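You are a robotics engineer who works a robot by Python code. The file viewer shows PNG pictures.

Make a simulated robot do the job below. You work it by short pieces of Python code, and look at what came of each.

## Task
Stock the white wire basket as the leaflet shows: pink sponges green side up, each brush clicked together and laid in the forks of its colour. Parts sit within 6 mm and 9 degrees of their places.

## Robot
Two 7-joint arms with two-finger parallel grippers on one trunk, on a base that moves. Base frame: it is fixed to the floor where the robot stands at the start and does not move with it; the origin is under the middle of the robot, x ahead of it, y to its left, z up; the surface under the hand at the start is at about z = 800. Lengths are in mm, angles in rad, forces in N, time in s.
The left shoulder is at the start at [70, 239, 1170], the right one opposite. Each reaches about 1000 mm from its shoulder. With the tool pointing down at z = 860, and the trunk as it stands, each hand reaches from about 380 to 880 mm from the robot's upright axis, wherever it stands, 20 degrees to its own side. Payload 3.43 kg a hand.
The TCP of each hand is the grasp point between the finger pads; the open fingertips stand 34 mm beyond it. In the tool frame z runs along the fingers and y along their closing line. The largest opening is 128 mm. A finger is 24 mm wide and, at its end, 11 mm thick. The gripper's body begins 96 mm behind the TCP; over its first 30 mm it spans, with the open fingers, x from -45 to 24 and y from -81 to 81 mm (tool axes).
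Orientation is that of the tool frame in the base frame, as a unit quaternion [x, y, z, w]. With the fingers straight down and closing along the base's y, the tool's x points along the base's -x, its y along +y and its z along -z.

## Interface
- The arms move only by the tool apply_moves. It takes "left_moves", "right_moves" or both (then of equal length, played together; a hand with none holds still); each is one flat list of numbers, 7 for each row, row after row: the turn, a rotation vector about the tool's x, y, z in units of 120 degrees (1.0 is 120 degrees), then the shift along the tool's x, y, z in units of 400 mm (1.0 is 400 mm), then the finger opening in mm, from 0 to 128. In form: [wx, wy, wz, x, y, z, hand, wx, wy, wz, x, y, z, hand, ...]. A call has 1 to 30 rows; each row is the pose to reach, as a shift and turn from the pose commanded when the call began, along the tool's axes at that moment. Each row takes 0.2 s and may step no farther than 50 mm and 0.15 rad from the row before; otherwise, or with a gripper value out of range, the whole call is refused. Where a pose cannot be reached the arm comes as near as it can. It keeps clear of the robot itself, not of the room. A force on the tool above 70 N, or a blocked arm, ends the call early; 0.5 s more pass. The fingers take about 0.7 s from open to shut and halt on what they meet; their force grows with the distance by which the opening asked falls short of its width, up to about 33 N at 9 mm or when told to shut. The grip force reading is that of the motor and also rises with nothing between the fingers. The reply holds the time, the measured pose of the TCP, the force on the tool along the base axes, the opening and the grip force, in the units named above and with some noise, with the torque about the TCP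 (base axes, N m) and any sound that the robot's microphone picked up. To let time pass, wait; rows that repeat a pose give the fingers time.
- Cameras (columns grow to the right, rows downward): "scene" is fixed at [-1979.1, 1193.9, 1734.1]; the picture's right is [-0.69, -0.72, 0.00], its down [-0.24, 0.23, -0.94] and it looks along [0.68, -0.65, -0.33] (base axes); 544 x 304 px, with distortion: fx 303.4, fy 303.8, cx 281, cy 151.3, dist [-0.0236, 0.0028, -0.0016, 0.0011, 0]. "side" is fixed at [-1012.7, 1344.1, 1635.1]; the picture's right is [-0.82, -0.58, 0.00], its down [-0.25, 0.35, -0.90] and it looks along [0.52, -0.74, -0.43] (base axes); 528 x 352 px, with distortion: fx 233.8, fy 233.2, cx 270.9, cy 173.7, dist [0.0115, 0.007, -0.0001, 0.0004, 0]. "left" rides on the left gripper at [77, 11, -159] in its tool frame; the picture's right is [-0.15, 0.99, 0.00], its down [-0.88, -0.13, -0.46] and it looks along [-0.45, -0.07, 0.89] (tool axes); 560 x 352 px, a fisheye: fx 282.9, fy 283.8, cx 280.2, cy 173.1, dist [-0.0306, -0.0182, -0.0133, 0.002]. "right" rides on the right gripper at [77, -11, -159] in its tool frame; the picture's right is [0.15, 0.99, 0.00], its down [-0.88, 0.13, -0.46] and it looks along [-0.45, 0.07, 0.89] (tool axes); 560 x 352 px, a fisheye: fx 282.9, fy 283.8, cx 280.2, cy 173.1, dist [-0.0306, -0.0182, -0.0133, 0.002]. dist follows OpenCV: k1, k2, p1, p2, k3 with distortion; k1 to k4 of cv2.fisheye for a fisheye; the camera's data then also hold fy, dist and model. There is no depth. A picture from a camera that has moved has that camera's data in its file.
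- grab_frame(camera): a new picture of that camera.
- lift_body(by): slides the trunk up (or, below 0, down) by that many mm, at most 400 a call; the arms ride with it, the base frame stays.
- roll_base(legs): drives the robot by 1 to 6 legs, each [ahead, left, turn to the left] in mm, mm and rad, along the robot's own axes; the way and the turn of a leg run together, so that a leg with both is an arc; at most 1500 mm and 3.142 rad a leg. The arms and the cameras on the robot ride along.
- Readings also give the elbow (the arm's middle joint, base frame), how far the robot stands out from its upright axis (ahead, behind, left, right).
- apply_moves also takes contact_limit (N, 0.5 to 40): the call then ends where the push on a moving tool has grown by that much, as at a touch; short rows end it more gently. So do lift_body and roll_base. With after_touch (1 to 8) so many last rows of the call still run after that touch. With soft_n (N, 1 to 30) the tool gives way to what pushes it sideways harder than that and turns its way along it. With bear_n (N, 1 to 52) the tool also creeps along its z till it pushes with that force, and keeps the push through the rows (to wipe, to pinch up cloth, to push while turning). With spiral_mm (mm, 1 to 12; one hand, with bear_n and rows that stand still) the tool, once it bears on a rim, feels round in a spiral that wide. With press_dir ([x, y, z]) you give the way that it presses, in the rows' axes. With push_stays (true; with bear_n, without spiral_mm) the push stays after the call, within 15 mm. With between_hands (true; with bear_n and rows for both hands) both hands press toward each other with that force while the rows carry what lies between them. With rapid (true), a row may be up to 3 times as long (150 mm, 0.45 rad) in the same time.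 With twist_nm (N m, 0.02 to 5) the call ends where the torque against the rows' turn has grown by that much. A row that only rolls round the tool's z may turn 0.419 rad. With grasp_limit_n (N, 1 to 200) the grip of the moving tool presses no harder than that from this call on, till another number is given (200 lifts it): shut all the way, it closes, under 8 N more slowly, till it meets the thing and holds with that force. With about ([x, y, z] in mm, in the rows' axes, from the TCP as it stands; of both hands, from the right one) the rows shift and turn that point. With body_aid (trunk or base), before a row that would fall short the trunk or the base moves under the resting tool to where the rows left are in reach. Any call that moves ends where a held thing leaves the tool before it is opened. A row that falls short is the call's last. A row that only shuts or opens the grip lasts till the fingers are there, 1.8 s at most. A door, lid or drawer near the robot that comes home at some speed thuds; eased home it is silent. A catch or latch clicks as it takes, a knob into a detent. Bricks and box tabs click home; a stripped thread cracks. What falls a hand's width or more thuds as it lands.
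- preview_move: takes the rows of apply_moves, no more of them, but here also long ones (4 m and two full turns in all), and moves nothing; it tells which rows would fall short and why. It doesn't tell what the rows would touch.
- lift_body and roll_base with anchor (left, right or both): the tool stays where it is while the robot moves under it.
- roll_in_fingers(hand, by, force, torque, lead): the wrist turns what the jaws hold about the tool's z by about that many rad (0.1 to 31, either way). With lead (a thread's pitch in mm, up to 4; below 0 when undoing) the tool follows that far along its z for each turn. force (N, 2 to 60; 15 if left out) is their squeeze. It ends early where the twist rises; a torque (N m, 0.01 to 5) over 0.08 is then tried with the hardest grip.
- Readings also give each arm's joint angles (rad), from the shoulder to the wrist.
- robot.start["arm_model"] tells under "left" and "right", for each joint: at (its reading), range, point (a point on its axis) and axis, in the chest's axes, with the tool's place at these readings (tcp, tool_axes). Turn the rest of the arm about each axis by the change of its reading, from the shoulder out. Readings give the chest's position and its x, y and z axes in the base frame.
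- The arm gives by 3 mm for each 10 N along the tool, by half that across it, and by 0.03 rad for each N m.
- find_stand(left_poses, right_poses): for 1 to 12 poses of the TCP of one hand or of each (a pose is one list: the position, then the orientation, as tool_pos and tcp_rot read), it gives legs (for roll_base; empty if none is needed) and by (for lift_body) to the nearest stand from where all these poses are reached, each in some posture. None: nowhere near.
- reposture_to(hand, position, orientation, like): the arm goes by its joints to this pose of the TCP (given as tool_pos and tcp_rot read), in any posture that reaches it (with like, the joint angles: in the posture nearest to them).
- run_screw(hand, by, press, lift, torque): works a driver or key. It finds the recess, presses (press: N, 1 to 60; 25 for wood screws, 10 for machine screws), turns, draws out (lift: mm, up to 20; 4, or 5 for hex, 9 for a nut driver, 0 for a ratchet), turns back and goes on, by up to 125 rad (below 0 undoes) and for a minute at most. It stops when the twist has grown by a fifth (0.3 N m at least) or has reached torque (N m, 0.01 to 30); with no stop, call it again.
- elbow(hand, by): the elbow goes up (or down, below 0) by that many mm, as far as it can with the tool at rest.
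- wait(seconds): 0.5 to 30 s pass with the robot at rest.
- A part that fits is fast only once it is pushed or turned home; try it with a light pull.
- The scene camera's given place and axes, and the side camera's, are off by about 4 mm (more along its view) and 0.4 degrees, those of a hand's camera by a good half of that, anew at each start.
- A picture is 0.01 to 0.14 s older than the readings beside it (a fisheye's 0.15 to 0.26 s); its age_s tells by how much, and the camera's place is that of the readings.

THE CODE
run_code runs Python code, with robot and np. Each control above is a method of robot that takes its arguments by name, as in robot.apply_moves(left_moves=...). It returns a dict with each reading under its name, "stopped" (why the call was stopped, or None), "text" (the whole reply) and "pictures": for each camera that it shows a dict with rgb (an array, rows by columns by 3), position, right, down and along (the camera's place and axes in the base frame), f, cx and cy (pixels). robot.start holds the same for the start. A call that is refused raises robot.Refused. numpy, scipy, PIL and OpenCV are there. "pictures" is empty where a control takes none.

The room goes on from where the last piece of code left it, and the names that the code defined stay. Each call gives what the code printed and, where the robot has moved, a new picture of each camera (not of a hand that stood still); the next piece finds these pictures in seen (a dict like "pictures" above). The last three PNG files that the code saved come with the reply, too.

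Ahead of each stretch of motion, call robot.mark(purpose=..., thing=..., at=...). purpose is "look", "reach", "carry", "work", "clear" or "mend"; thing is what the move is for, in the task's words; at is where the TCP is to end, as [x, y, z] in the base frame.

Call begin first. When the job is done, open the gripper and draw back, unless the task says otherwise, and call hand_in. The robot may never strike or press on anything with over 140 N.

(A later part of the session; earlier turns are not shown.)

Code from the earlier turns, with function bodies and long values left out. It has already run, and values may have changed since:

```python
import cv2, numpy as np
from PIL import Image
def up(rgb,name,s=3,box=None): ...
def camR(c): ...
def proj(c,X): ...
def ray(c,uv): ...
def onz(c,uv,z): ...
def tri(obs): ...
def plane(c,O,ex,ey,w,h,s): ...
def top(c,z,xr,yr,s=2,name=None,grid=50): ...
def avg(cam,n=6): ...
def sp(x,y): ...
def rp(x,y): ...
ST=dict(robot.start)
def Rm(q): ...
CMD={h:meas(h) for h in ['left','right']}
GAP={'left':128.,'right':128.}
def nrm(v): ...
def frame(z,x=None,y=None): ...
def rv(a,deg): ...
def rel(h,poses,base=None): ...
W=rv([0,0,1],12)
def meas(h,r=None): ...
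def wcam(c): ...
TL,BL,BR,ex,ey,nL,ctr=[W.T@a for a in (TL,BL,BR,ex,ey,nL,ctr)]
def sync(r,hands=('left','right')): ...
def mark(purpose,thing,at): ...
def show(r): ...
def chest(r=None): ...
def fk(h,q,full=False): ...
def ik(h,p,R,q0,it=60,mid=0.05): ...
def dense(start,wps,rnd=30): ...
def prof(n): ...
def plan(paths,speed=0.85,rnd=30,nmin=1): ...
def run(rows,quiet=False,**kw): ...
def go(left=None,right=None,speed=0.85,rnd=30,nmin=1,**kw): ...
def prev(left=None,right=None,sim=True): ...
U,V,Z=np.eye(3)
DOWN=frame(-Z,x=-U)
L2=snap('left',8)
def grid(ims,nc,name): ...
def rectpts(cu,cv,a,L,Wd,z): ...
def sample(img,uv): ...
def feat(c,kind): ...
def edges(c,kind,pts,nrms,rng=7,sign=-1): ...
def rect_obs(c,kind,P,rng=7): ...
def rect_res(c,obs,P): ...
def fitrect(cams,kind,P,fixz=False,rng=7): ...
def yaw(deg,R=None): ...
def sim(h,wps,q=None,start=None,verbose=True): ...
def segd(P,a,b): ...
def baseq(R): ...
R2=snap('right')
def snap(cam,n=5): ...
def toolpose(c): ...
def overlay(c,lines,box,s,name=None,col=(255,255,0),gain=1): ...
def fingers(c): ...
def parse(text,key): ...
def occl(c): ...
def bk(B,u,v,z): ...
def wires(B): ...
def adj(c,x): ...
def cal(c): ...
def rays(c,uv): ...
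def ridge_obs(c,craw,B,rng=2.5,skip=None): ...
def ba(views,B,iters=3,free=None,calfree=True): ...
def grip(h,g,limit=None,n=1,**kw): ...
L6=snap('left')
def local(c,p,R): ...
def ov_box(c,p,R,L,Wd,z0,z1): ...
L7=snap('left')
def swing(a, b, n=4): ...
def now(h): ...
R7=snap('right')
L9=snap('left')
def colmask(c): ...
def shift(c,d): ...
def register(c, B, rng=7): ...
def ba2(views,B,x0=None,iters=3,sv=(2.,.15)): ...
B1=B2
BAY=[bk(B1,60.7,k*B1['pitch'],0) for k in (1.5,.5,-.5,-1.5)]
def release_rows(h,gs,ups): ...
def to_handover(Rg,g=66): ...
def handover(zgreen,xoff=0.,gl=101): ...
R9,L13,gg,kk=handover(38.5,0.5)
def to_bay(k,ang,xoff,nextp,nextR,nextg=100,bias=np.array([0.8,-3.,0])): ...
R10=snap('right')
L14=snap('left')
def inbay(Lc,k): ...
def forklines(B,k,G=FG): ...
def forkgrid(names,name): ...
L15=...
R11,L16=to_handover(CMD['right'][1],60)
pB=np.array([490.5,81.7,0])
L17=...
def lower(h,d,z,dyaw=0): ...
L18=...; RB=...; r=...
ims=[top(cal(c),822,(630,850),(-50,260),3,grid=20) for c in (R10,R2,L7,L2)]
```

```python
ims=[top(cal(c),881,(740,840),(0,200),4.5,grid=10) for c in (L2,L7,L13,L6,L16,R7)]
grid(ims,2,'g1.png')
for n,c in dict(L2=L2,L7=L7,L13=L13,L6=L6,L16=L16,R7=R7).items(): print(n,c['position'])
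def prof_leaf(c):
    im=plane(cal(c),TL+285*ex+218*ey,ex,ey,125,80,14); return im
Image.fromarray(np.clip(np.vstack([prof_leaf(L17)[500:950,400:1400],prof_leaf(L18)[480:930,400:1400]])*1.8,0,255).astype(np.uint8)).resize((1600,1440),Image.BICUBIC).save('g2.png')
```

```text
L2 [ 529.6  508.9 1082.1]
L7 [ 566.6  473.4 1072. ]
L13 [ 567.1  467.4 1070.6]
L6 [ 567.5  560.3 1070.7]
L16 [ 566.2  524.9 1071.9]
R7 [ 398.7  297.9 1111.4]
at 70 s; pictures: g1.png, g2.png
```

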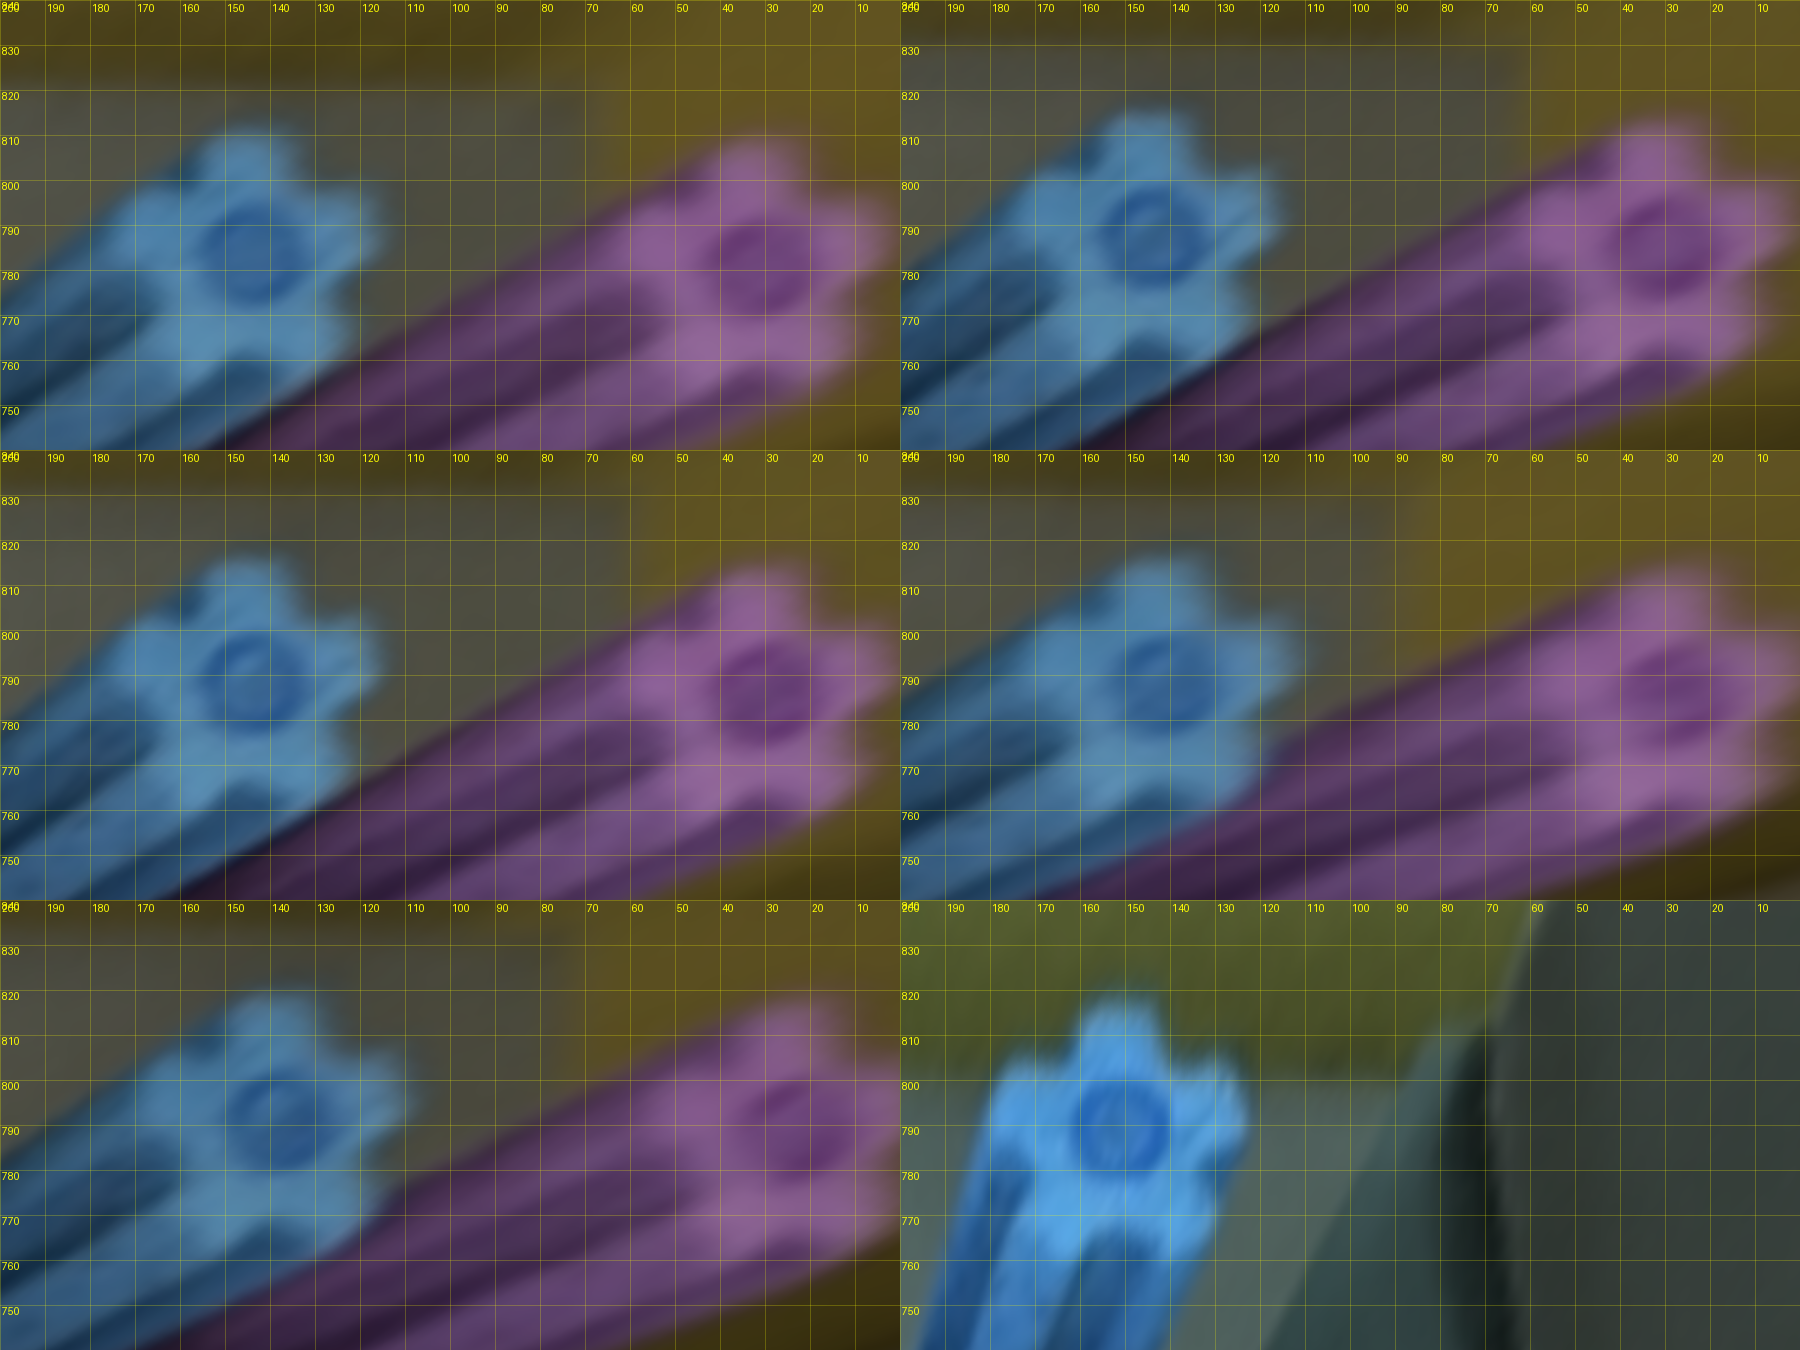

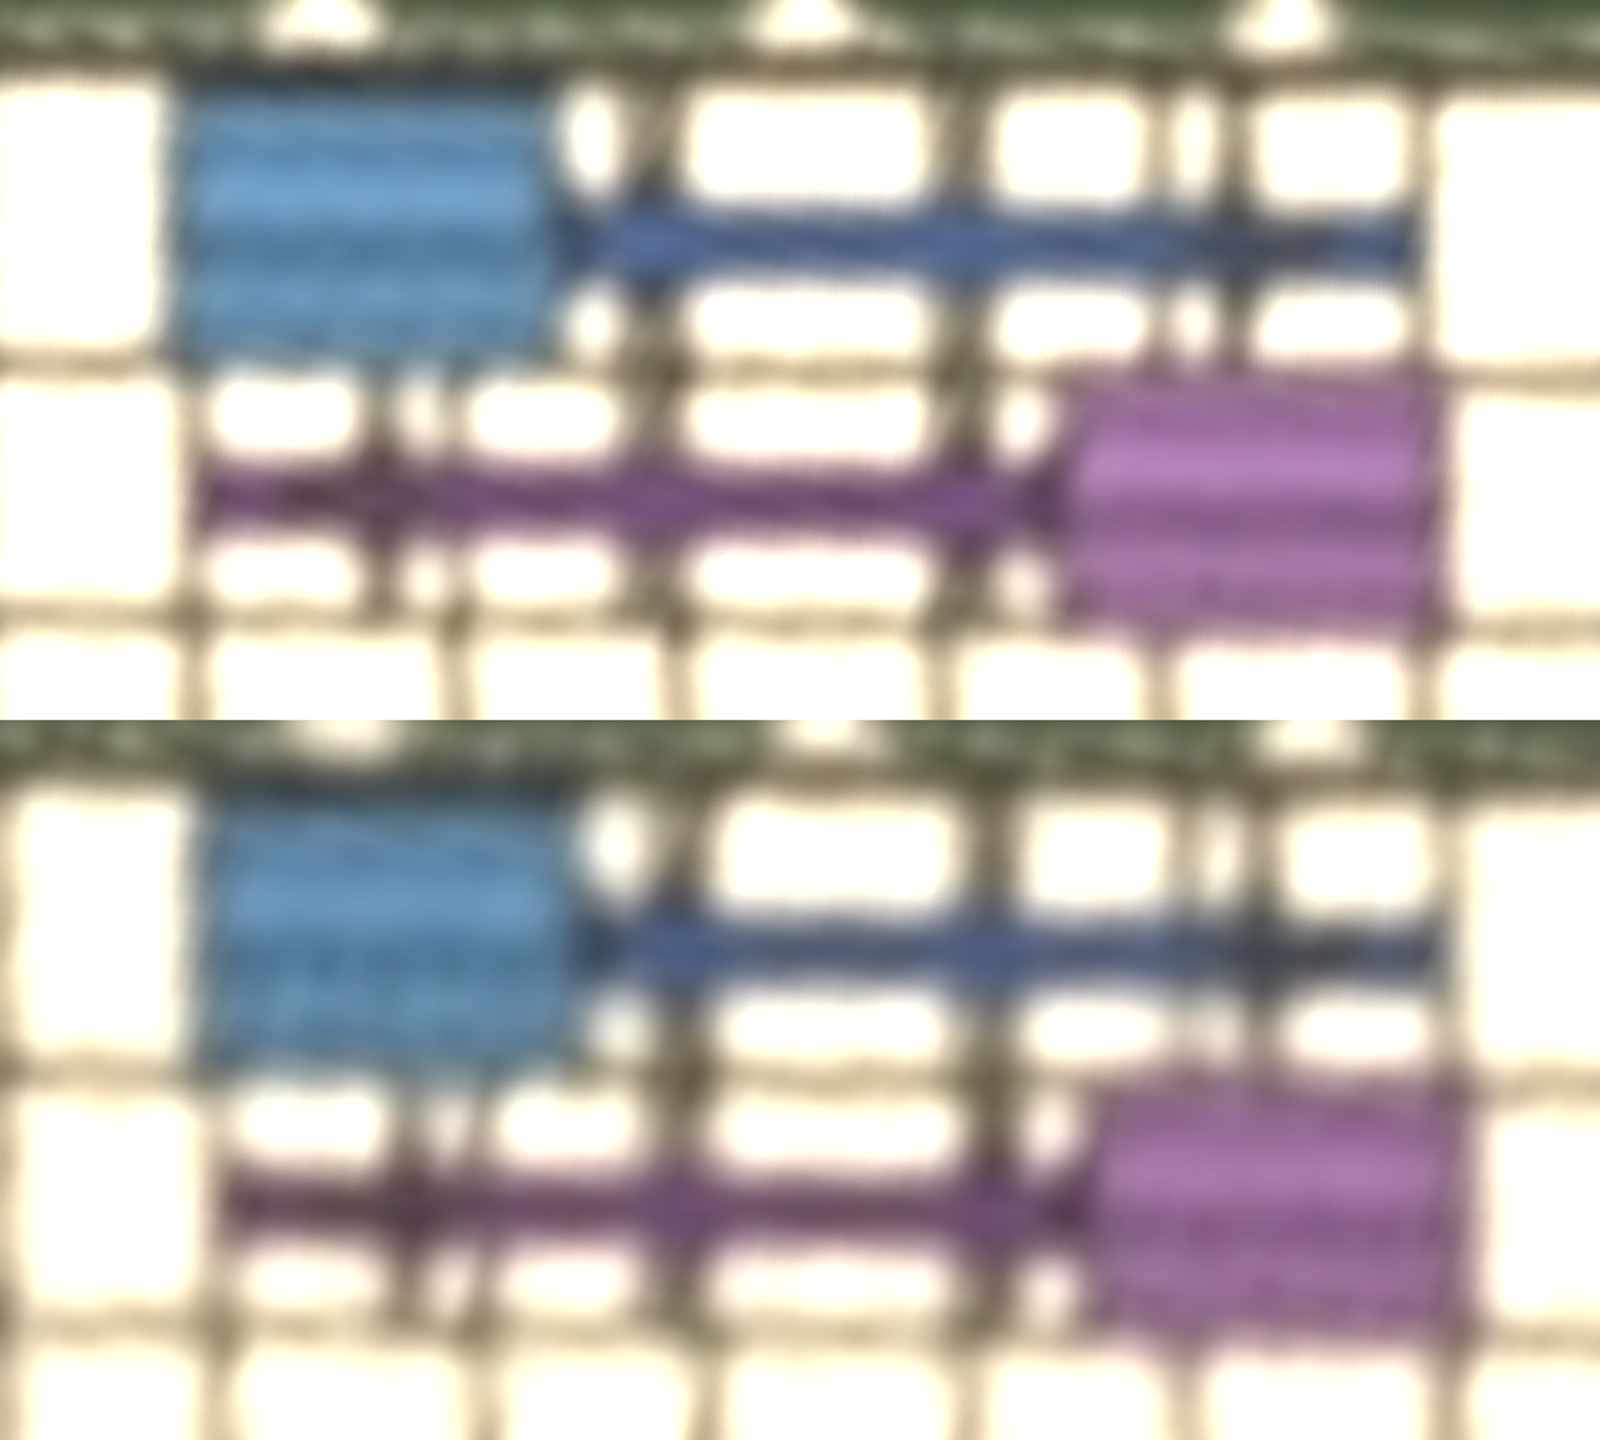

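```python
AL=30.; ZG=22.
def brushR(d,upv):
    # tool frame for a handle whose spigot points along d, with the gripper on the side upv
    d=nrm(d); upv=nrm(upv); a=np.radians(AL)
    return frame(-upv*np.cos(a)+d*np.sin(a),x=-d*np.cos(a)-upv*np.sin(a))
def tcp_for(gp,R): return np.array(gp,float)-R@[0,0,ZG]
RGb=brushR(-V,Z); RGp=brushR(V,Z); RI=brushR(-Z,-U)
def seq():
    s=[]; cur=[([566,394,900],DOWN,0)]
    def add(p,R,sw=False):
        w=(np.array(p,float),R,0)
        if sw: s.extend(swing(cur[0],w))
        else: s.append(w)
        cur[0]=w
    add([566,394,960],DOWN)
    add(tcp_for([673,84,900],RGb),RGb,1); add(tcp_for([673,84,828],RGb),RGb); add(tcp_for([673,84,930],RGb),RGb)
    add(tcp_for([785,150,1010],RI),RI,1); add(tcp_for([785,150,933],RI),RI); add(tcp_for([785,150,1000],RI),RI)
    add(tcp_for([468,540,950],RGp),RGp,1); add(tcp_for([468,540,846],RGp),RGp); add(tcp_for([468,540,950],RGp),RGp)
    add(tcp_for([725,116,930],RGp),RGp); add(tcp_for([725,116,828],RGp),RGp); add(tcp_for([725,116,930],RGp),RGp)
    add(tcp_for([783,40,1010],RI),RI,1); add(tcp_for([783,40,933],RI),RI); add(tcp_for([783,40,1000],RI),RI)
    add(tcp_for([417,536,950],RGb),RGb,1); add(tcp_for([417,536,846],RGb),RGb)
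    return s
cp=list(ST['chest position'])
for dv in (170,220):
    ST['chest position']=list(np.array(cp)+W@[0,dv,0]); print('--- base +',dv)
    q=sim('right',[([566,394,900],DOWN,0)],start=(CMD['right'][0]+[0,dv,0],CMD['right'][1],0))
    sim('right',seq(),q=q,start=(np.array([566,394,900.]),DOWN,0))
ST['chest position']=cp
```

```text
37.1]
right [696.2 108.8 967. ] [1.81, 0.69, -1.93, 1.69, -1.89, 1.56, -0.17] err 0.0 margin 0.35 maxstep 0.13 elbow [ 414.4  -42.  1240.9]
right [719.5 122.5 985. ] [1.76, 0.78, -1.84, 1.82, -2.11, 1.42, 0.33] err 0.0 margin 0.49 maxstep 0.13 elbow [ 393.5  -72.2 1224. ]
right [ 742.7  136.2 1003. ] [1.66, 0.86, -1.72, 1.9, -2.35, 1.27, 0.81] err 0.0 margin 0.51 maxstep 0.13 elbow [ 372.9  -98.2 1192.5]
right [ 765.9  150.  1021. ] [1.5, 0.93, -1.56, 1.93, -2.61, 1.07, 1.29] err 0.0 margin 0.25 maxstep 0.12 elbow [ 353.4 -116.3 1149. ]
right [765.9 150.  944. ] [1.35, 0.91, -1.57, 1.9, -2.78, 1.01, 1.37] err 0.0 margin 0.08 maxstep 0.09 elbow [ 352.2 -111.7 1106.7]
right [ 765.9  150.  1011. ] [1.46, 0.93, -1.53, 1.93, -2.63, 1.07, 1.28] err 0.0 margin 0.16 maxstep 0.07 elbow [ 352.9 -115.9 1138.9]
right [ 691.5  244.8 1000.5] [1.42, 0.85, -1.4, 2.08, -2.34, 1.24, 1.69] err 0.0 margin 0.31 maxstep 0.11 elbow [ 374.9  -94.3 1129.8]
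right [617.  339.5 990. ] [1.38, 0.72, -1.3, 2.15, -2.1, 1.37, 2.19] err 0.0 margin 0.36 maxstep 0.13 elbow [ 410.7  -50.4 1113.5]
right [542.5 434.2 979.5] [1.31, 0.53, -1.2, 2.15, -1.91, 1.45, 2.71] err 0.0 margin 0.29 maxstep 0.14 elbow [ 446.2   16.3 1081.8]
right [468.  529.  969.1] [0.96, 0.15, -0.83, 2.1, -1.92, 1.84, 2.98] err 8.5 margin 0.02 maxstep 0.23 elbow [433.1 167.4 941.5]
right [468.  529.  865.1] [0.71, 0.16, -0.83, 2.06, -2.14, 1.79, 2.92] err 2.2 margin 0.02 maxstep 0.14 elbow [367.7 163.5 862.1]
right [468.  529.  969.1] [0.85, 0.03, -0.68, 2.1, -2.02, 1.99, 2.98] err 12.0 margin 0.02 maxstep 0.10 elbow [409.8 213.4 905.3]
right [725.  105.  949.1] [1.22, 0.7, -0.83, 1.09, -1.54, 1.72, 1.9] err 0.5 margin 0.02 maxstep 0.20 elbow [ 399.4  -52.1 1071.2]
right [725.  105.  847.1] [1.11, 0.7, -0.92, 1.03, -1.54, 1.56, 1.78] err 0.0 margin 0.34 maxstep 0.06 elbow [ 389.1  -47.9 1033.8]
right [725.  105.  949.1] [1.27, 0.74, -0.96, 1.09, -1.46, 1.66, 1.89] err 0.0 margin 0.35 maxstep 0.06 elbow [ 396.9  -60.6 1086.8]
right [734.7  88.8 967. ] [1.24, 0.87, -0.99, 1.36, -1.56, 1.41, 1.58] err 0.0 margin 0.41 maxstep 0.08 elbow [ 357.5 -103.5 1091.6]
right [744.5  72.5 985. ] [1.22, 0.98, -1.02, 1.58, -1.77, 1.2, 1.3] err 0.0 margin 0.64 maxstep 0.07 elbow [ 324.  -132.2 1096.1]
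right [ 754.2   56.2 1003. ] [1.22, 1.05, -1.08, 1.74, -2.08, 1.02, 1.09] err 0.0 margin 0.77 maxstep 0.08 elbow [ 299.5 -150.1 1100.9]
right [ 763.9   40.  1021. ] [1.21, 1.08, -1.16, 1.85, -2.49, 0.95, 0.94] err 0.0 margin 0.37 maxstep 0.11 elbow [ 287.6 -157.4 1100.9]
right [763.9  40.  944. ] [1.06, 1.06, -1.17, 1.82, -2.65, 0.85, 1.03] err 0.0 margin 0.21 maxstep 0.08 elbow [ 281.7 -152.7 1066.8]
right [ 763.9   40.  1011. ] [1.18, 1.08, -1.15, 1.85, -2.51, 0.94, 0.94] err 0.0 margin 0.28 maxstep 0.07 elbow [ 286.6 -156.6 1094.1]
right [ 677.2  166.8 1000.5] [1.38, 0.87, -1.35, 2.13, -2.45, 1.56, 0.8] err 0.0 margin 0.36 maxstep 0.16 elbow [ 366.3 -101.3 1120.4]
right [590.5 293.5 990. ] [1.65, 0.51, -1.63, 2.16, -2.07, 1.86, 0.8] err 0.0 margin 0.15 maxstep 0.12 elbow [ 460.1   25.6 1198.1]
right [503.7 420.2 979.5] [1.84, 0.1, -1.81, 1.97, -1.56, 1.77, 0.65] err 0.0 margin 0.16 maxstep 0.14 elbow [ 487.9  195.9 1277. ]
right [417.  547.  969.1] [1.85, -0.26, -1.82, 1.64, -1.19, 1.75, 0.24] err 0.0 margin 0.14 maxstep 0.11 elbow [ 465.2  345.8 1274.1]
right [417.  547.  865.1] [1.7, -0.3, -1.97, 1.61, -1.31, 1.64, 0.26] err 0.0 margin 0.10 maxstep 0.06 elbow [ 471.   361.6 1208.8]
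--- base + 220
right [566. 394. 900.] [1.45, 0.52, -1.5, 1.86, -1.67, 1.61, -1.8] err 0.0 margin 0.39 maxstep 0.12 elbow [ 457.6   73.8 1126. ]
right [566. 394. 960.] [1.58, 0.52, -1.51, 1.87, -1.55, 1.64, -1.79] err 0.0 margin 0.37 maxstep 0.06 elbow [ 460.1   73.7 1173.4]
right [592.8 319.2 949.8] [1.65, 0.59, -1.64, 1.81, -1.56, 1.65, -1.54] err 0.0 margin 0.36 maxstep 0.09 elbow [ 445.    46.2 1196.4]
right [619.5 244.5 939.5] [1.71, 0.64, -1.78, 1.73, -1.61, 1.66, -1.28] err 0.0 margin 0.35 maxstep 0.09 elbow [ 432.3   27.4 1211.5]
right [646.2 169.8 929.3] [1.73, 0.67, -1.89, 1.63, -1.69, 1.67, -1.02] err 0.0 margin 0.34 maxstep 0.09 elbow [ 423.6   15.3 1217. ]
right [673.   95.  919.1] [1.73, 0.69, -1.96, 1.51, -1.79, 1.67, -0.76] err 0.0 margin 0.34 maxstep 0.09 elbow [ 419.1    8.1 1212.5]
right [673.   95.  847.1] [1.62, 0.67, -1.99, 1.47, -1.86, 1.58, -0.72] err 0.0 margin 0.39 maxstep 0.06 elbow [ 426.9   15.7 1173.4]
right [673.   95.  949.1] [1.78, 0.69, -1.96, 1.52, -1.77, 1.7, -0.78] err 0.0 margin 0.30 maxstep 0.05 elbow [ 415.8    6.8 1228.7]
right [696.2 108.8 967. ] [1.79, 0.78, -1.9, 1.68, -1.93, 1.55, -0.26] err 0.0 margin 0.35 maxstep 0.13 elbow [ 391.7  -23.1 1229.5]
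right [719.5 122.5 985. ] [1.74, 0.87, -1.79, 1.8, -2.13, 1.4, 0.23] err 0.0 margin 0.50 maxstep 0.13 elbow [ 367.3  -51.6 1211.8]
right [ 742.7  136.2 1003. ] [1.63, 0.96, -1.67, 1.88, -2.34, 1.21, 0.71] err 0.0 margin 0.52 maxstep 0.13 elbow [ 343.7  -74.9 1182.4]
right [ 765.9  150.  1021. ] [1.46, 1.02, -1.51, 1.9, -2.57, 0.99, 1.19] err 0.0 margin 0.29 maxstep 0.13 elbow [ 323.2  -89.8 1143.6]
right [765.9 150.  944. ] [1.31, 1.0, -1.5, 1.87, -2.74, 0.92, 1.28] err 0.0 margin 0.12 maxstep 0.09 elbow [ 322.1  -85.2 1103.5]
right [ 765.9  150.  1011. ] [1.41, 1.01, -1.47, 1.9, -2.59, 0.99, 1.18] err 0.0 margin 0.20 maxstep 0.08 elbow [ 322.6  -89.2 1132.7]
right [ 691.5  244.8 1000.5] [1.39, 0.96, -1.36, 2.07, -2.3, 1.17, 1.59] err 0.0 margin 0.35 maxstep 0.11 elbow [ 340.7  -74.7 1126.7]
right [617.  339.5 990. ] [1.36, 0.83, -1.27, 2.16, -2.05, 1.32, 2.09] err 0.0 margin 0.35 maxstep 0.13 elbow [ 377.   -39.6 1114.5]
right [542.5 434.2 979.5] [1.31, 0.66, -1.2, 2.19, -1.85, 1.4, 2.64] err 0.0 margin 0.32 maxstep 0.14 elbow [ 419.1   17.7 1090.3]
right [468.  529.  969.1] [1.09, 0.38, -0.97, 2.16, -1.77, 1.61, 2.98] err 10.2 margin 0.02 maxstep 0.14 elbow [441.6 123.3 997.8]
right [468.  529.  865.1] [0.76, 0.33, -0.87, 2.13, -2.03, 1.69, 2.94] err 5.3 margin 0.02 maxstep 0.17 elbow [372.2 144.3 885. ]
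right [468.  529.  969.1] [0.85, 0.16, -0.65, 2.16, -1.92, 1.99, 2.98] err 5.5 margin 0.02 maxstep 0.11 elbow [409.1 209.  908.8]
right [725.  105.  949.1] [1.25, 0.74, -0.86, 0.98, -1.53, 1.75, 1.77] err 0.0 margin 0.03 maxstep 0.23 elbow [ 394.   -13.2 1084.1]
right [725.  105.  847.1] [1.14, 0.72, -0.94, 0.91, -1.51, 1.59, 1.66] err 0.0 margin 0.32 maxstep 0.06 elbow [ 386.9   -6.8 1046.3]
right [725.  105.  949.1] [1.3, 0.77, -0.99, 0.98, -1.44, 1.69, 1.77] err 0.0 margin 0.32 maxstep 0.06 elbow [ 391.5  -20.3 1098.2]
right [734.7  88.8 967. ] [1.26, 0.91, -1.0, 1.27, -1.51, 1.42, 1.46] err 0.0 margin 0.38 maxstep 0.08 elbow [ 346.4  -65.3 1100.2]
right [744.5  72.5 985. ] [1.23, 1.03, -1.02, 1.5, -1.69, 1.18, 1.17] err 0.0 margin 0.64 maxstep 0.07 elbow [ 308.3  -94.6 1102.4]
right [ 754.2   56.2 1003. ] [1.2, 1.11, -1.06, 1.67, -1.98, 0.97, 0.95] err 0.0 margin 0.84 maxstep 0.07 elbow [ 279.5 -112.9 1105.6]
right [ 763.9   40.  1021. ] [1.18, 1.15, -1.12, 1.79, -2.41, 0.86, 0.83] err 0.0 margin 0.45 maxstep 0.11 elbow [ 264.2 -120.9 1104.5]
right [763.9  40.  944. ] [1.03, 1.12, -1.13, 1.75, -2.57, 0.75, 0.92] err 0.0 margin 0.30 maxstep 0.08 elbow [ 259.8 -116.2 1072.9]
right [ 763.9   40.  1011. ] [1.15, 1.14, -1.11, 1.78, -2.43, 0.85, 0.83] err 0.0 margin 0.37 maxstep 0.07 elbow [ 263.3 -120.2 1098.5]
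right [ 677.2  166.8 1000.5] [1.33, 0.98, -1.28, 2.12, -2.44, 1.49, 0.7] err 0.0 margin 0.40 maxstep 0.16 elbow [ 330.4  -81.1 1115.2]
right [590.5 293.5 990. ] [1.59, 0.64, -1.57, 2.21, -2.11, 1.87, 0.7] err 0.0 margin 0.14 maxstep 0.13 elbow [ 434.2   26.9 1178.2]
right [503.7 420.2 979.5] [1.82, 0.22, -1.8, 2.08, -1.6, 1.79, 0.64] err 0.0 margin 0.14 maxstep 0.13 elbow [ 485.1  193.2 1268.6]
right [417.  547.  969.1] [1.86, -0.15, -1.83, 1.79, -1.2, 1.73, 0.27] err 0.0 margin 0.25 maxstep 0.11 elbow [ 476.9  349.7 1279.9]
right [417.  547.  865.1] [1.72, -0.19, -1.99, 1.76, -1.34, 1.61, 0.29] err 0.0 margin 0.21 maxstep 0.06 elbow [ 484.2  368.5 1217.5]
at 70 s; pictures: none, as the robot has not moved
```

```python
def chain(start,items):
    s=[];cur=start
    for it in items:
        w=(np.array(it[0],float),it[1],it[2] if len(it)>2 and it[2] is not None else cur[2])
        if len(it)>3: s.extend(swing(cur,w,it[3]))
        else: s.append(w)
        cur=w
    return s
RUp=frame(-Z,x=U)
for psi in (0,-72):
    print('psi',psi); RIp=rv(Z,psi)@RI
    s=chain(now('left'),[([590,660,1020],RUp,60,2),(tcp_for([673,84,900],RGb),RGb,40,3),(tcp_for([673,84,828],RGb),RGb),(tcp_for([673,84,930],RGb),RGb),
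      (tcp_for([785,150,1010],RIp),RIp,0,2),(tcp_for([785,150,933],RIp),RIp),(tcp_for([785,150,1000],RIp),RIp),(tcp_for([468,540,950],RGp),RGp,0,3),(tcp_for([468,540,846],RGp),RGp)])
    sim('left',s)
s=chain(now('right'),[([490,82,945],RB),([566,394,945],DOWN),([566,394,862],DOWN),([566,394,945],DOWN),([690,-100,990],RGp,40,4),(tcp_for([725,116,828],RGp),RGp)])
sim('right',s)
```

```text
psi 0
left [577.8 574.8 980.1] [1.96, 0.87, -1.99, 1.88, -1.37, 1.38, 0.16] err 0.0 margin 0.47 maxstep 0.10 elbow [ 356.   823.7 1272.8]
left [ 590.  660. 1020.] [1.98, 0.99, -1.93, 1.76, -1.36, 1.52, 0.72] err 0.0 margin 0.48 maxstep 0.10 elbow [ 316.2  858.2 1265. ]
left [617.7 471.7 986.4] [1.84, 0.72, -1.85, 1.74, -1.29, 1.3, 1.49] err 0.0 margin 0.54 maxstep 0.20 elbow [ 406.5  774.3 1255.4]
left [645.3 283.3 952.7] [1.72, 0.4, -1.79, 1.57, -1.27, 1.09, 2.14] err 0.0 margin 0.74 maxstep 0.17 elbow [ 477.   653.  1225.2]
left [673.   95.  919.1] [1.6, 0.04, -1.77, 1.18, -1.2, 0.93, 2.59] err 0.0 margin 0.41 maxstep 0.13 elbow [ 502.5  499.9 1178.3]
left [673.   95.  847.1] [1.5, 0.02, -1.81, 1.13, -1.24, 0.86, 2.55] err 0.0 margin 0.42 maxstep 0.05 elbow [ 500.5  492.  1133.8]
left [673.   95.  949.1] [1.65, 0.04, -1.76, 1.19, -1.16, 0.96, 2.6] err 0.0 margin 0.40 maxstep 0.05 elbow [ 501.7  501.2 1198.6]
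left [719.5 122.5 985. ] [1.83, 0.03, -1.93, 1.46, -1.85, 0.88, 2.4] err 0.0 margin 0.42 maxstep 0.11 elbow [ 491.5  499.4 1267.9]
left [ 765.9  150.  1021. ] [1.88, -0.1, -2.08, 1.48, -2.33, 1.2, 1.93] err 0.0 margin 0.30 maxstep 0.07 elbow [ 481.4  444.6 1284.6]
left [765.9 150.  944. ] [1.73, -0.11, -2.11, 1.44, -2.46, 1.22, 1.99] err 0.0 margin 0.29 maxstep 0.07 elbow [ 492.7  439.5 1222.9]
left [ 765.9  150.  1011. ] [1.82, -0.08, -2.03, 1.48, -2.38, 1.25, 1.9] err 0.0 margin 0.31 maxstep 0.04 elbow [ 488.4  452.4 1261.6]
left [666.6 276.3 997. ] [1.96, 0.1, -2.05, 1.82, -1.99, 1.39, 1.3] err 0.0 margin 0.37 maxstep 0.13 elbow [ 475.7  528.2 1321.4]
left [567.3 402.7 983. ] [2.02, 0.3, -2.07, 2.05, -1.68, 1.5, 0.65] err 0.0 margin 0.46 maxstep 0.14 elbow [ 457.2  614.2 1337.6]
left [468.  529.  969.1] [2.01, 0.55, -2.11, 2.22, -1.45, 1.64, -0.03] err 0.0 margin 0.30 maxstep 0.15 elbow [ 425.6  713.7 1318. ]
left [468.  529.  865.1] [1.79, 0.52, -2.17, 2.18, -1.66, 1.58, 0.06] err 0.0 margin 0.30 maxstep 0.07 elbow [ 454.   704.3 1237.1]
psi -72
left [577.8 574.8 980.1] [1.96, 0.87, -1.99, 1.88, -1.37, 1.38, 0.16] err 0.0 margin 0.47 maxstep 0.10 elbow [ 356.   823.7 1272.8]
left [ 590.  660. 1020.] [1.98, 0.99, -1.93, 1.76, -1.36, 1.52, 0.72] err 0.0 margin 0.48 maxstep 0.10 elbow [ 316.2  858.2 1265. ]
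left [617.7 471.7 986.4] [1.84, 0.72, -1.85, 1.74, -1.29, 1.3, 1.49] err 0.0 margin 0.54 maxstep 0.20 elbow [ 406.5  774.3 1255.4]
left [645.3 283.3 952.7] [1.72, 0.4, -1.79, 1.57, -1.27, 1.09, 2.14] err 0.0 margin 0.74 maxstep 0.17 elbow [ 477.   653.  1225.2]
left [673.   95.  919.1] [1.6, 0.04, -1.77, 1.18, -1.2, 0.93, 2.59] err 0.0 margin 0.41 maxstep 0.13 elbow [ 502.5  499.9 1178.3]
left [673.   95.  847.1] [1.5, 0.02, -1.81, 1.13, -1.24, 0.86, 2.55] err 0.0 margin 0.42 maxstep 0.05 elbow [ 500.5  492.  1133.8]
left [673.   95.  949.1] [1.65, 0.04, -1.76, 1.19, -1.16, 0.96, 2.6] err 0.0 margin 0.40 maxstep 0.05 elbow [ 501.7  501.2 1198.6]
left [726.1 131.6 985. ] [1.51, 0.21, -1.52, 1.26, -1.34, 0.86, 1.1] err 0.0 margin 0.46 maxstep 0.18 elbow [ 498.8  570.9 1148.8]
left [ 779.1  168.1 1021. ] [1.38, 0.29, -1.29, 1.25, -1.38, 0.74, -0.51] err 0.0 margin 0.62 maxstep 0.20 elbow [ 486.6  607.7 1098.6]
left [779.1 168.1 944. ] [1.27, 0.28, -1.3, 1.2, -1.38, 0.69, -0.62] err 0.0 margin 0.68 maxstep 0.06 elbow [ 477.2  601.8 1052.9]
left [ 779.1  168.1 1011. ] [1.36, 0.29, -1.29, 1.24, -1.38, 0.74, -0.52] err 0.0 margin 0.69 maxstep 0.05 elbow [ 485.6  607.4 1092.6]
left [675.4 288.4 997. ] [1.61, 0.51, -1.54, 1.69, -1.58, 1.07, -0.17] err 0.0 margin 0.77 maxstep 0.14 elbow [ 463.3  695.9 1185.7]
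left [571.7 408.7 983. ] [1.78, 0.59, -1.72, 1.97, -1.56, 1.47, -0.08] err 0.0 margin 0.54 maxstep 0.11 elbow [ 441.3  725.4 1245.1]
left [468.  529.  969.1] [1.91, 0.59, -1.99, 2.22, -1.48, 1.75, -0.02] err 0.0 margin 0.26 maxstep 0.09 elbow [ 429.7  728.2 1284. ]
left [468.  529.  865.1] [1.74, 0.54, -2.11, 2.18, -1.68, 1.64, 0.05] err 0.0 margin 0.30 maxstep 0.07 elbow [ 452.   713.3 1220.1]
right [490.  82. 945.] [1.48, 0.78, -1.42, 2.18, -1.58, 1.68, -1.44] err 0.0 margin 0.33 maxstep 0.11 elbow [ 397.7 -241.2 1144.1]
right [566. 394. 945.] [1.61, 0.02, -1.6, 1.49, -1.53, 1.55, -1.67] err 0.0 margin 0.35 maxstep 0.14 elbow [ 500.4   62.3 1187.4]
right [566. 394. 862.] [1.52, 0.01, -1.7, 1.47, -1.62, 1.44, -1.67] err 0.0 margin 0.41 maxstep 0.05 elbow [ 499.6   65.4 1142.3]
right [566. 394. 945.] [1.64, 0.01, -1.63, 1.49, -1.5, 1.52, -1.67] err 0.0 margin 0.41 maxstep 0.06 elbow [ 499.9   62.7 1196.8]
right [597.  270.5 956.2] [1.63, 0.35, -1.6, 1.68, -1.49, 1.43, -2.21] err 0.0 margin 0.53 maxstep 0.20 elbow [ 484.7  -79.2 1192.8]
right [628.  147.  967.5] [1.58, 0.64, -1.52, 1.7, -1.43, 1.4, -2.87] err 0.0 margin 0.13 maxstep 0.24 elbow [ 435.4 -191.3 1175.8]
right [659.   23.5 978.8] [1.31, 0.79, -1.08, 1.55, -1.47, 1.62, -2.98] err 34.7 margin 0.02 maxstep 0.19 elbow [ 387.8 -245.5 1102.5]
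right [ 690. -100.  990.] [1.2, 0.8, -0.75, 1.22, -1.51, 1.81, -2.98] err 79.8 margin 0.02 maxstep 0.14 elbow [ 373.2 -254.2 1077.3]
right [725.  105.  847.1] [1.11, 0.54, -1.0, 1.23, -1.61, 1.45, -2.98] err 77.0 margin 0.02 maxstep 0.07 elbow [ 421.2 -159.4 1016.4]
at 70 s; pictures: none, as the robot has not moved
```

```python
mark('reach','pink sponge',CMD['right'][0])
r=grip('right',63,n=3,quiet=True); print(r['right_finger_gap'],r['right_grasp_force'],r['stopped']); zpick=meas('right')[0][2]; print(zpick)
def carry4():
    p=CMD['right'][0]; R4_=yaw(0.4); pb=BAY[3]+[0,0.5,0]
    wr=[(p+[0,0,75],CMD['right'][1],63),(np.r_[p[0]+25,p[1]+100,960],yaw(-10),63),(pb+[0,-20,962],R4_,63),(pb+[0,0,935],R4_,63),(pb+[0,0,885],R4_,63)]
    wl=chain(now('left'),[(CMD['left'][0]+[5,60,40],yaw(25,CMD['left'][1]),90),([590,660,1020],RUp,40,2)])
    mark('carry','pink sponge',pb+[0,0,862])
    return go(left=wl,right=wr,speed=0.75)
r=carry4()
if r['stopped'] and 'row 2' in r['stopped'] and r['right_finger_gap']>60:
    print('did not move')
else:
    R14=snap('right'); c=register(R14,B1)
    print('in hand',fitrect([local(cal(R14),*toolpose(R14))],'green',[0,0,0,114,63,zpick-828],True))
    zt=toolpose(R14)[0][2]+(c['position']-cal(R14)['position'])[2]
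    print('world',fitrect([c],'green',[*BAY[3][:2],0,114,63,zt-(zpick-828)],True),BAY[3],zt)
    overlay(c,wires(B1),(110,0,470,240),5,'r.png',gain=1.3)
```

```text
t 71.7 stopped stopped in row 3 (right hand): the held thing left the tool; the commanded pose is now the measured one
left p [567.4 488.2 940.2] err [ 1.7 -1.5 -0.1] roterr [-0.1  0.2 -0.1] F [ 0.4  0.4 -1. ] T [0.02, 0.02, 0.02] gap 117.0 0.0 
   q [1.98, 0.67, -2.12, 1.94, -1.36, 1.2, -0.41] elbow [ 403.2  764.6 1297. ]
right p [488.4  80.5 847.5] err [ 0.8 -2.1 -1.5] roterr [ 0.1  0.1 -0. ] F [ 1.   0.1 -0.2] T [-0.01, -0.03, -0.03] gap 63.0 2.0 
   q [1.28, 0.79, -1.45, 2.16, -1.79, 1.61, -1.48] elbow [ 380.4 -244.7 1081.4]
  > right joints allow a turn about the tool's z of: [4.538, -1.571]
  > stopped in row 3 (right hand): the held thing left the tool; the commanded pose is now the measured one
63.0 2.0 stopped in row 3 (right hand): the held thing left the tool; the commanded pose is now the measured one
847.4999999999999
t 76.6 stopped None
left p [ 593.6  657.2 1021.2] err [ 3.6 -2.8  1.2] roterr [-0.2  0.1 -0.3] F [ 0.2 -0.6  0.3] T [0.02, 0.03, 0.01] gap 39.7 0.0 
   q [2.13, 0.95, -2.13, 1.76, -1.28, 1.42, 0.7] elbow [ 314.   848.7 1299.8]
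right p [565.9 396.1 887.3] err [-0.1  1.2  2.3] roterr [ 0.   0.2 -0.2] F [-0.2 -1.3 -0.6] T [-0.03, -0.0, 0.0] gap 63.0 1.3 
   q [1.41, 0.02, -1.48, 1.5, -1.74, 1.64, -1.68] elbow [ 491.7   62.7 1105.8]
  > left joints allow a turn about the tool's z of: [3.665, -2.269]
  > right joints allow a turn about the tool's z of: [4.712, -1.222]
n 131 coarse (np.float64(1.0), np.float64(0.0)) shift [ 0.2  1.  -0.1] rot [-0.02, -0.14, 0.05] med 0.2
in hand (array([  0.6,  -0.4,   0.1, 112.2,  62. ,  19.5]), np.float64(0.2646922033433583))
world (array([566.9, 395.3,   0.1, 112.2,  61.9, 868.8]), np.float64(0.32090519281032215)) [566.  394.4   0. ] 888.2876969264389
at 77 s; pictures: scene, right, left, side, r.png
```

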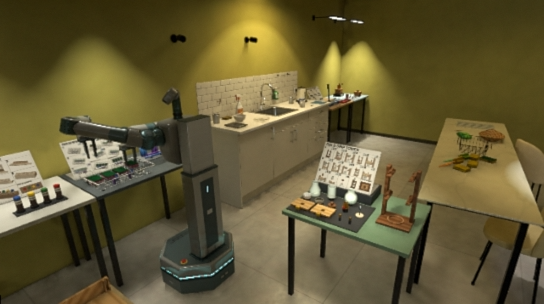

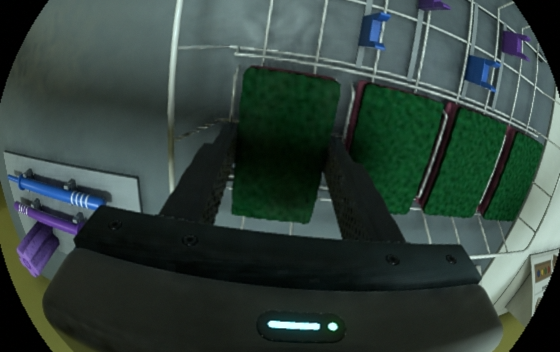

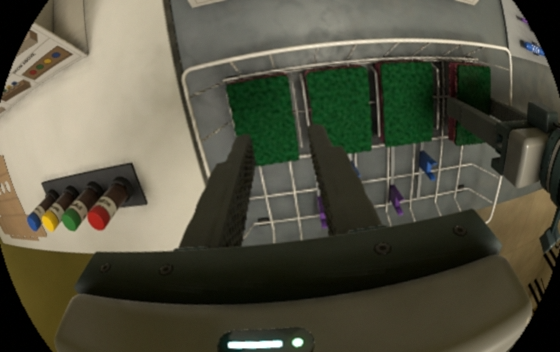

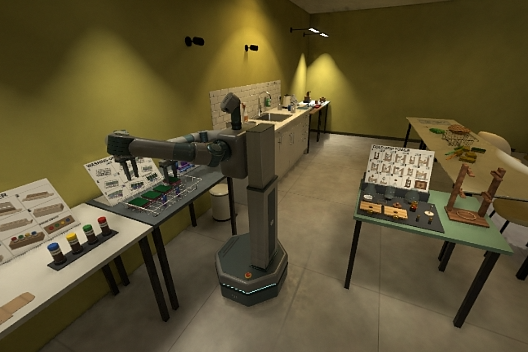

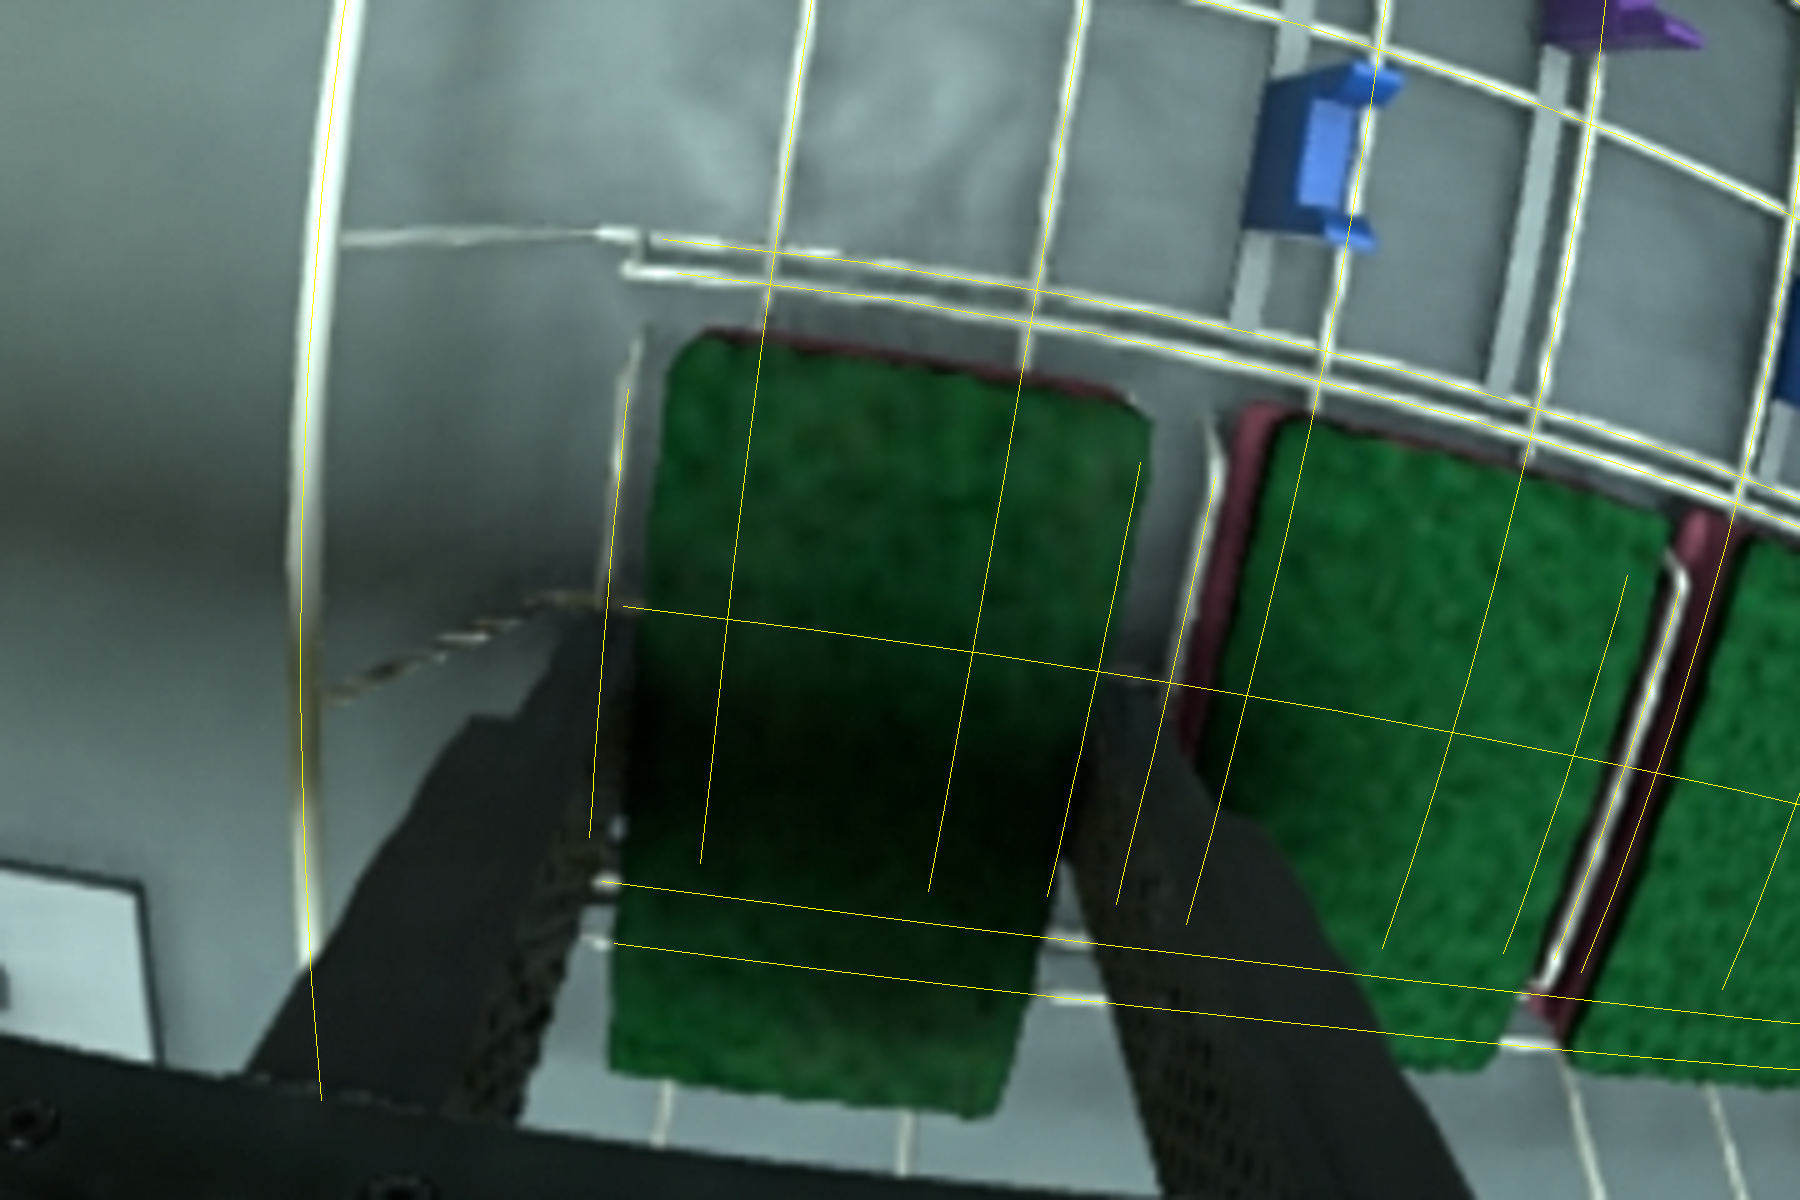

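```python
r=lower('right',(-0.9,-0.9),859.7,0.2)
if not r['stopped'] and np.linalg.norm(r['right_force'])<7:
    rr=release_rows('right',[72,81,84],[12,38,70,85])
    mark('clear','pink sponge',rr[-1][0])
    r=run({'right':rr})
    R15=snap('right'); c=register(R15,B1)
    for k in (1,2,3): print('green in world',fitrect([c],'green',[*BAY[k][:2],0,112,75,839],True),BAY[k])
    L19=snap('left'); c2=register(L19,B1)
    for k in (0,1,2): print('green in world',fitrect([c2],'green',[*BAY[k][:2],0,112,75,839],True),BAY[k])
    overlay(c,wires(B1),(150,0,510,240),5,'r.png',gain=1.3)
```

```text
t 77.9 stopped None
left p [ 593.6  657.2 1021. ] err [ 3.6 -2.8  1. ] roterr [-0.2  0.1 -0.3] F [0.  0.  0.7] T [-0.01, -0.01, -0.02] gap 39.7 0.0 
   q [2.13, 0.95, -2.13, 1.76, -1.28, 1.42, 0.7] elbow [ 314.   848.7 1299.8]
right p [564.8 393.2 861.4] err [-0.3 -0.8  1.7] roterr [-0.1  0.2 -0.1] F [ 0.3 -0.7  0.4] T [0.02, 0.02, -0.01] gap 63.0 1.4 
   q [1.38, 0.02, -1.51, 1.49, -1.76, 1.61, -1.7] elbow [ 489.9   59.7 1094.4]
  > right joints allow a turn about the tool's z of: [4.887, -1.222]
t 80.3 stopped None
left p [ 593.7  657.2 1021. ] err [ 3.7 -2.8  1. ] roterr [-0.2  0.1 -0.3] F [ 0.1 -0.2  0.9] T [-0.03, 0.01, 0.01] gap 39.7 0.1 
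   q [2.13, 0.95, -2.13, 1.76, -1.28, 1.42, 0.7] elbow [ 314.   848.7 1299.8]
right p [566.4 393.1 944.3] err [ 1.3 -0.8 -0.4] roterr [0. 0. 0.] F [-0.6  0.5 -0.4] T [-0.02, 0.0, 0.02] gap 84.2 0.0 
   q [1.5, 0.02, -1.44, 1.51, -1.66, 1.7, -1.68] elbow [ 497.1   63.  1143. ]
  > right joints allow a turn about the tool's z of: [4.712, -1.222]
n 166 coarse (np.float64(-1.0), np.float64(-1.0)) shift [-0.9 -0.2 -2.6] rot [0.1, -0.02, 0.06] med 0.23
green in world (array([564.6, 584.3,   0.3, 112.4,  76.5, 839. ]), np.float64(0.2427945598938024)) [564.8 586.6   0. ]
green in world (array([565.2, 490.8,   0.8, 108.5,  77.4, 839. ]), np.float64(0.24571797003661544)) [565.4 490.5   0. ]
green in world (array([567. , 393.8,   0.5, 113.1,  74.8, 839. ]), np.float64(0.22935387765061677)) [566.  394.4   0. ]
n 144 coarse (np.float64(-3.0), np.float64(1.0)) shift [-2.5  0.6 -0.5] rot [0.07, -0.04, -0.08] med 0.22
green in world (array([565.4, 683.6,  -0. , 112.4,  75.2, 839. ]), np.float64(0.27606921852307664)) [564.2 682.7   0. ]
green in world (array([564.8, 585.2,   0.2, 111.9,  75.9, 839. ]), np.float64(0.23774584143101407)) [564.8 586.6   0. ]
green in world (array([567.4, 491.1,   0.6, 112.5,  76.6, 839. ]), np.float64(0.17238323825578306)) [565.4 490.5   0. ]
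at 80 s; pictures: scene, right, side, r.png
```

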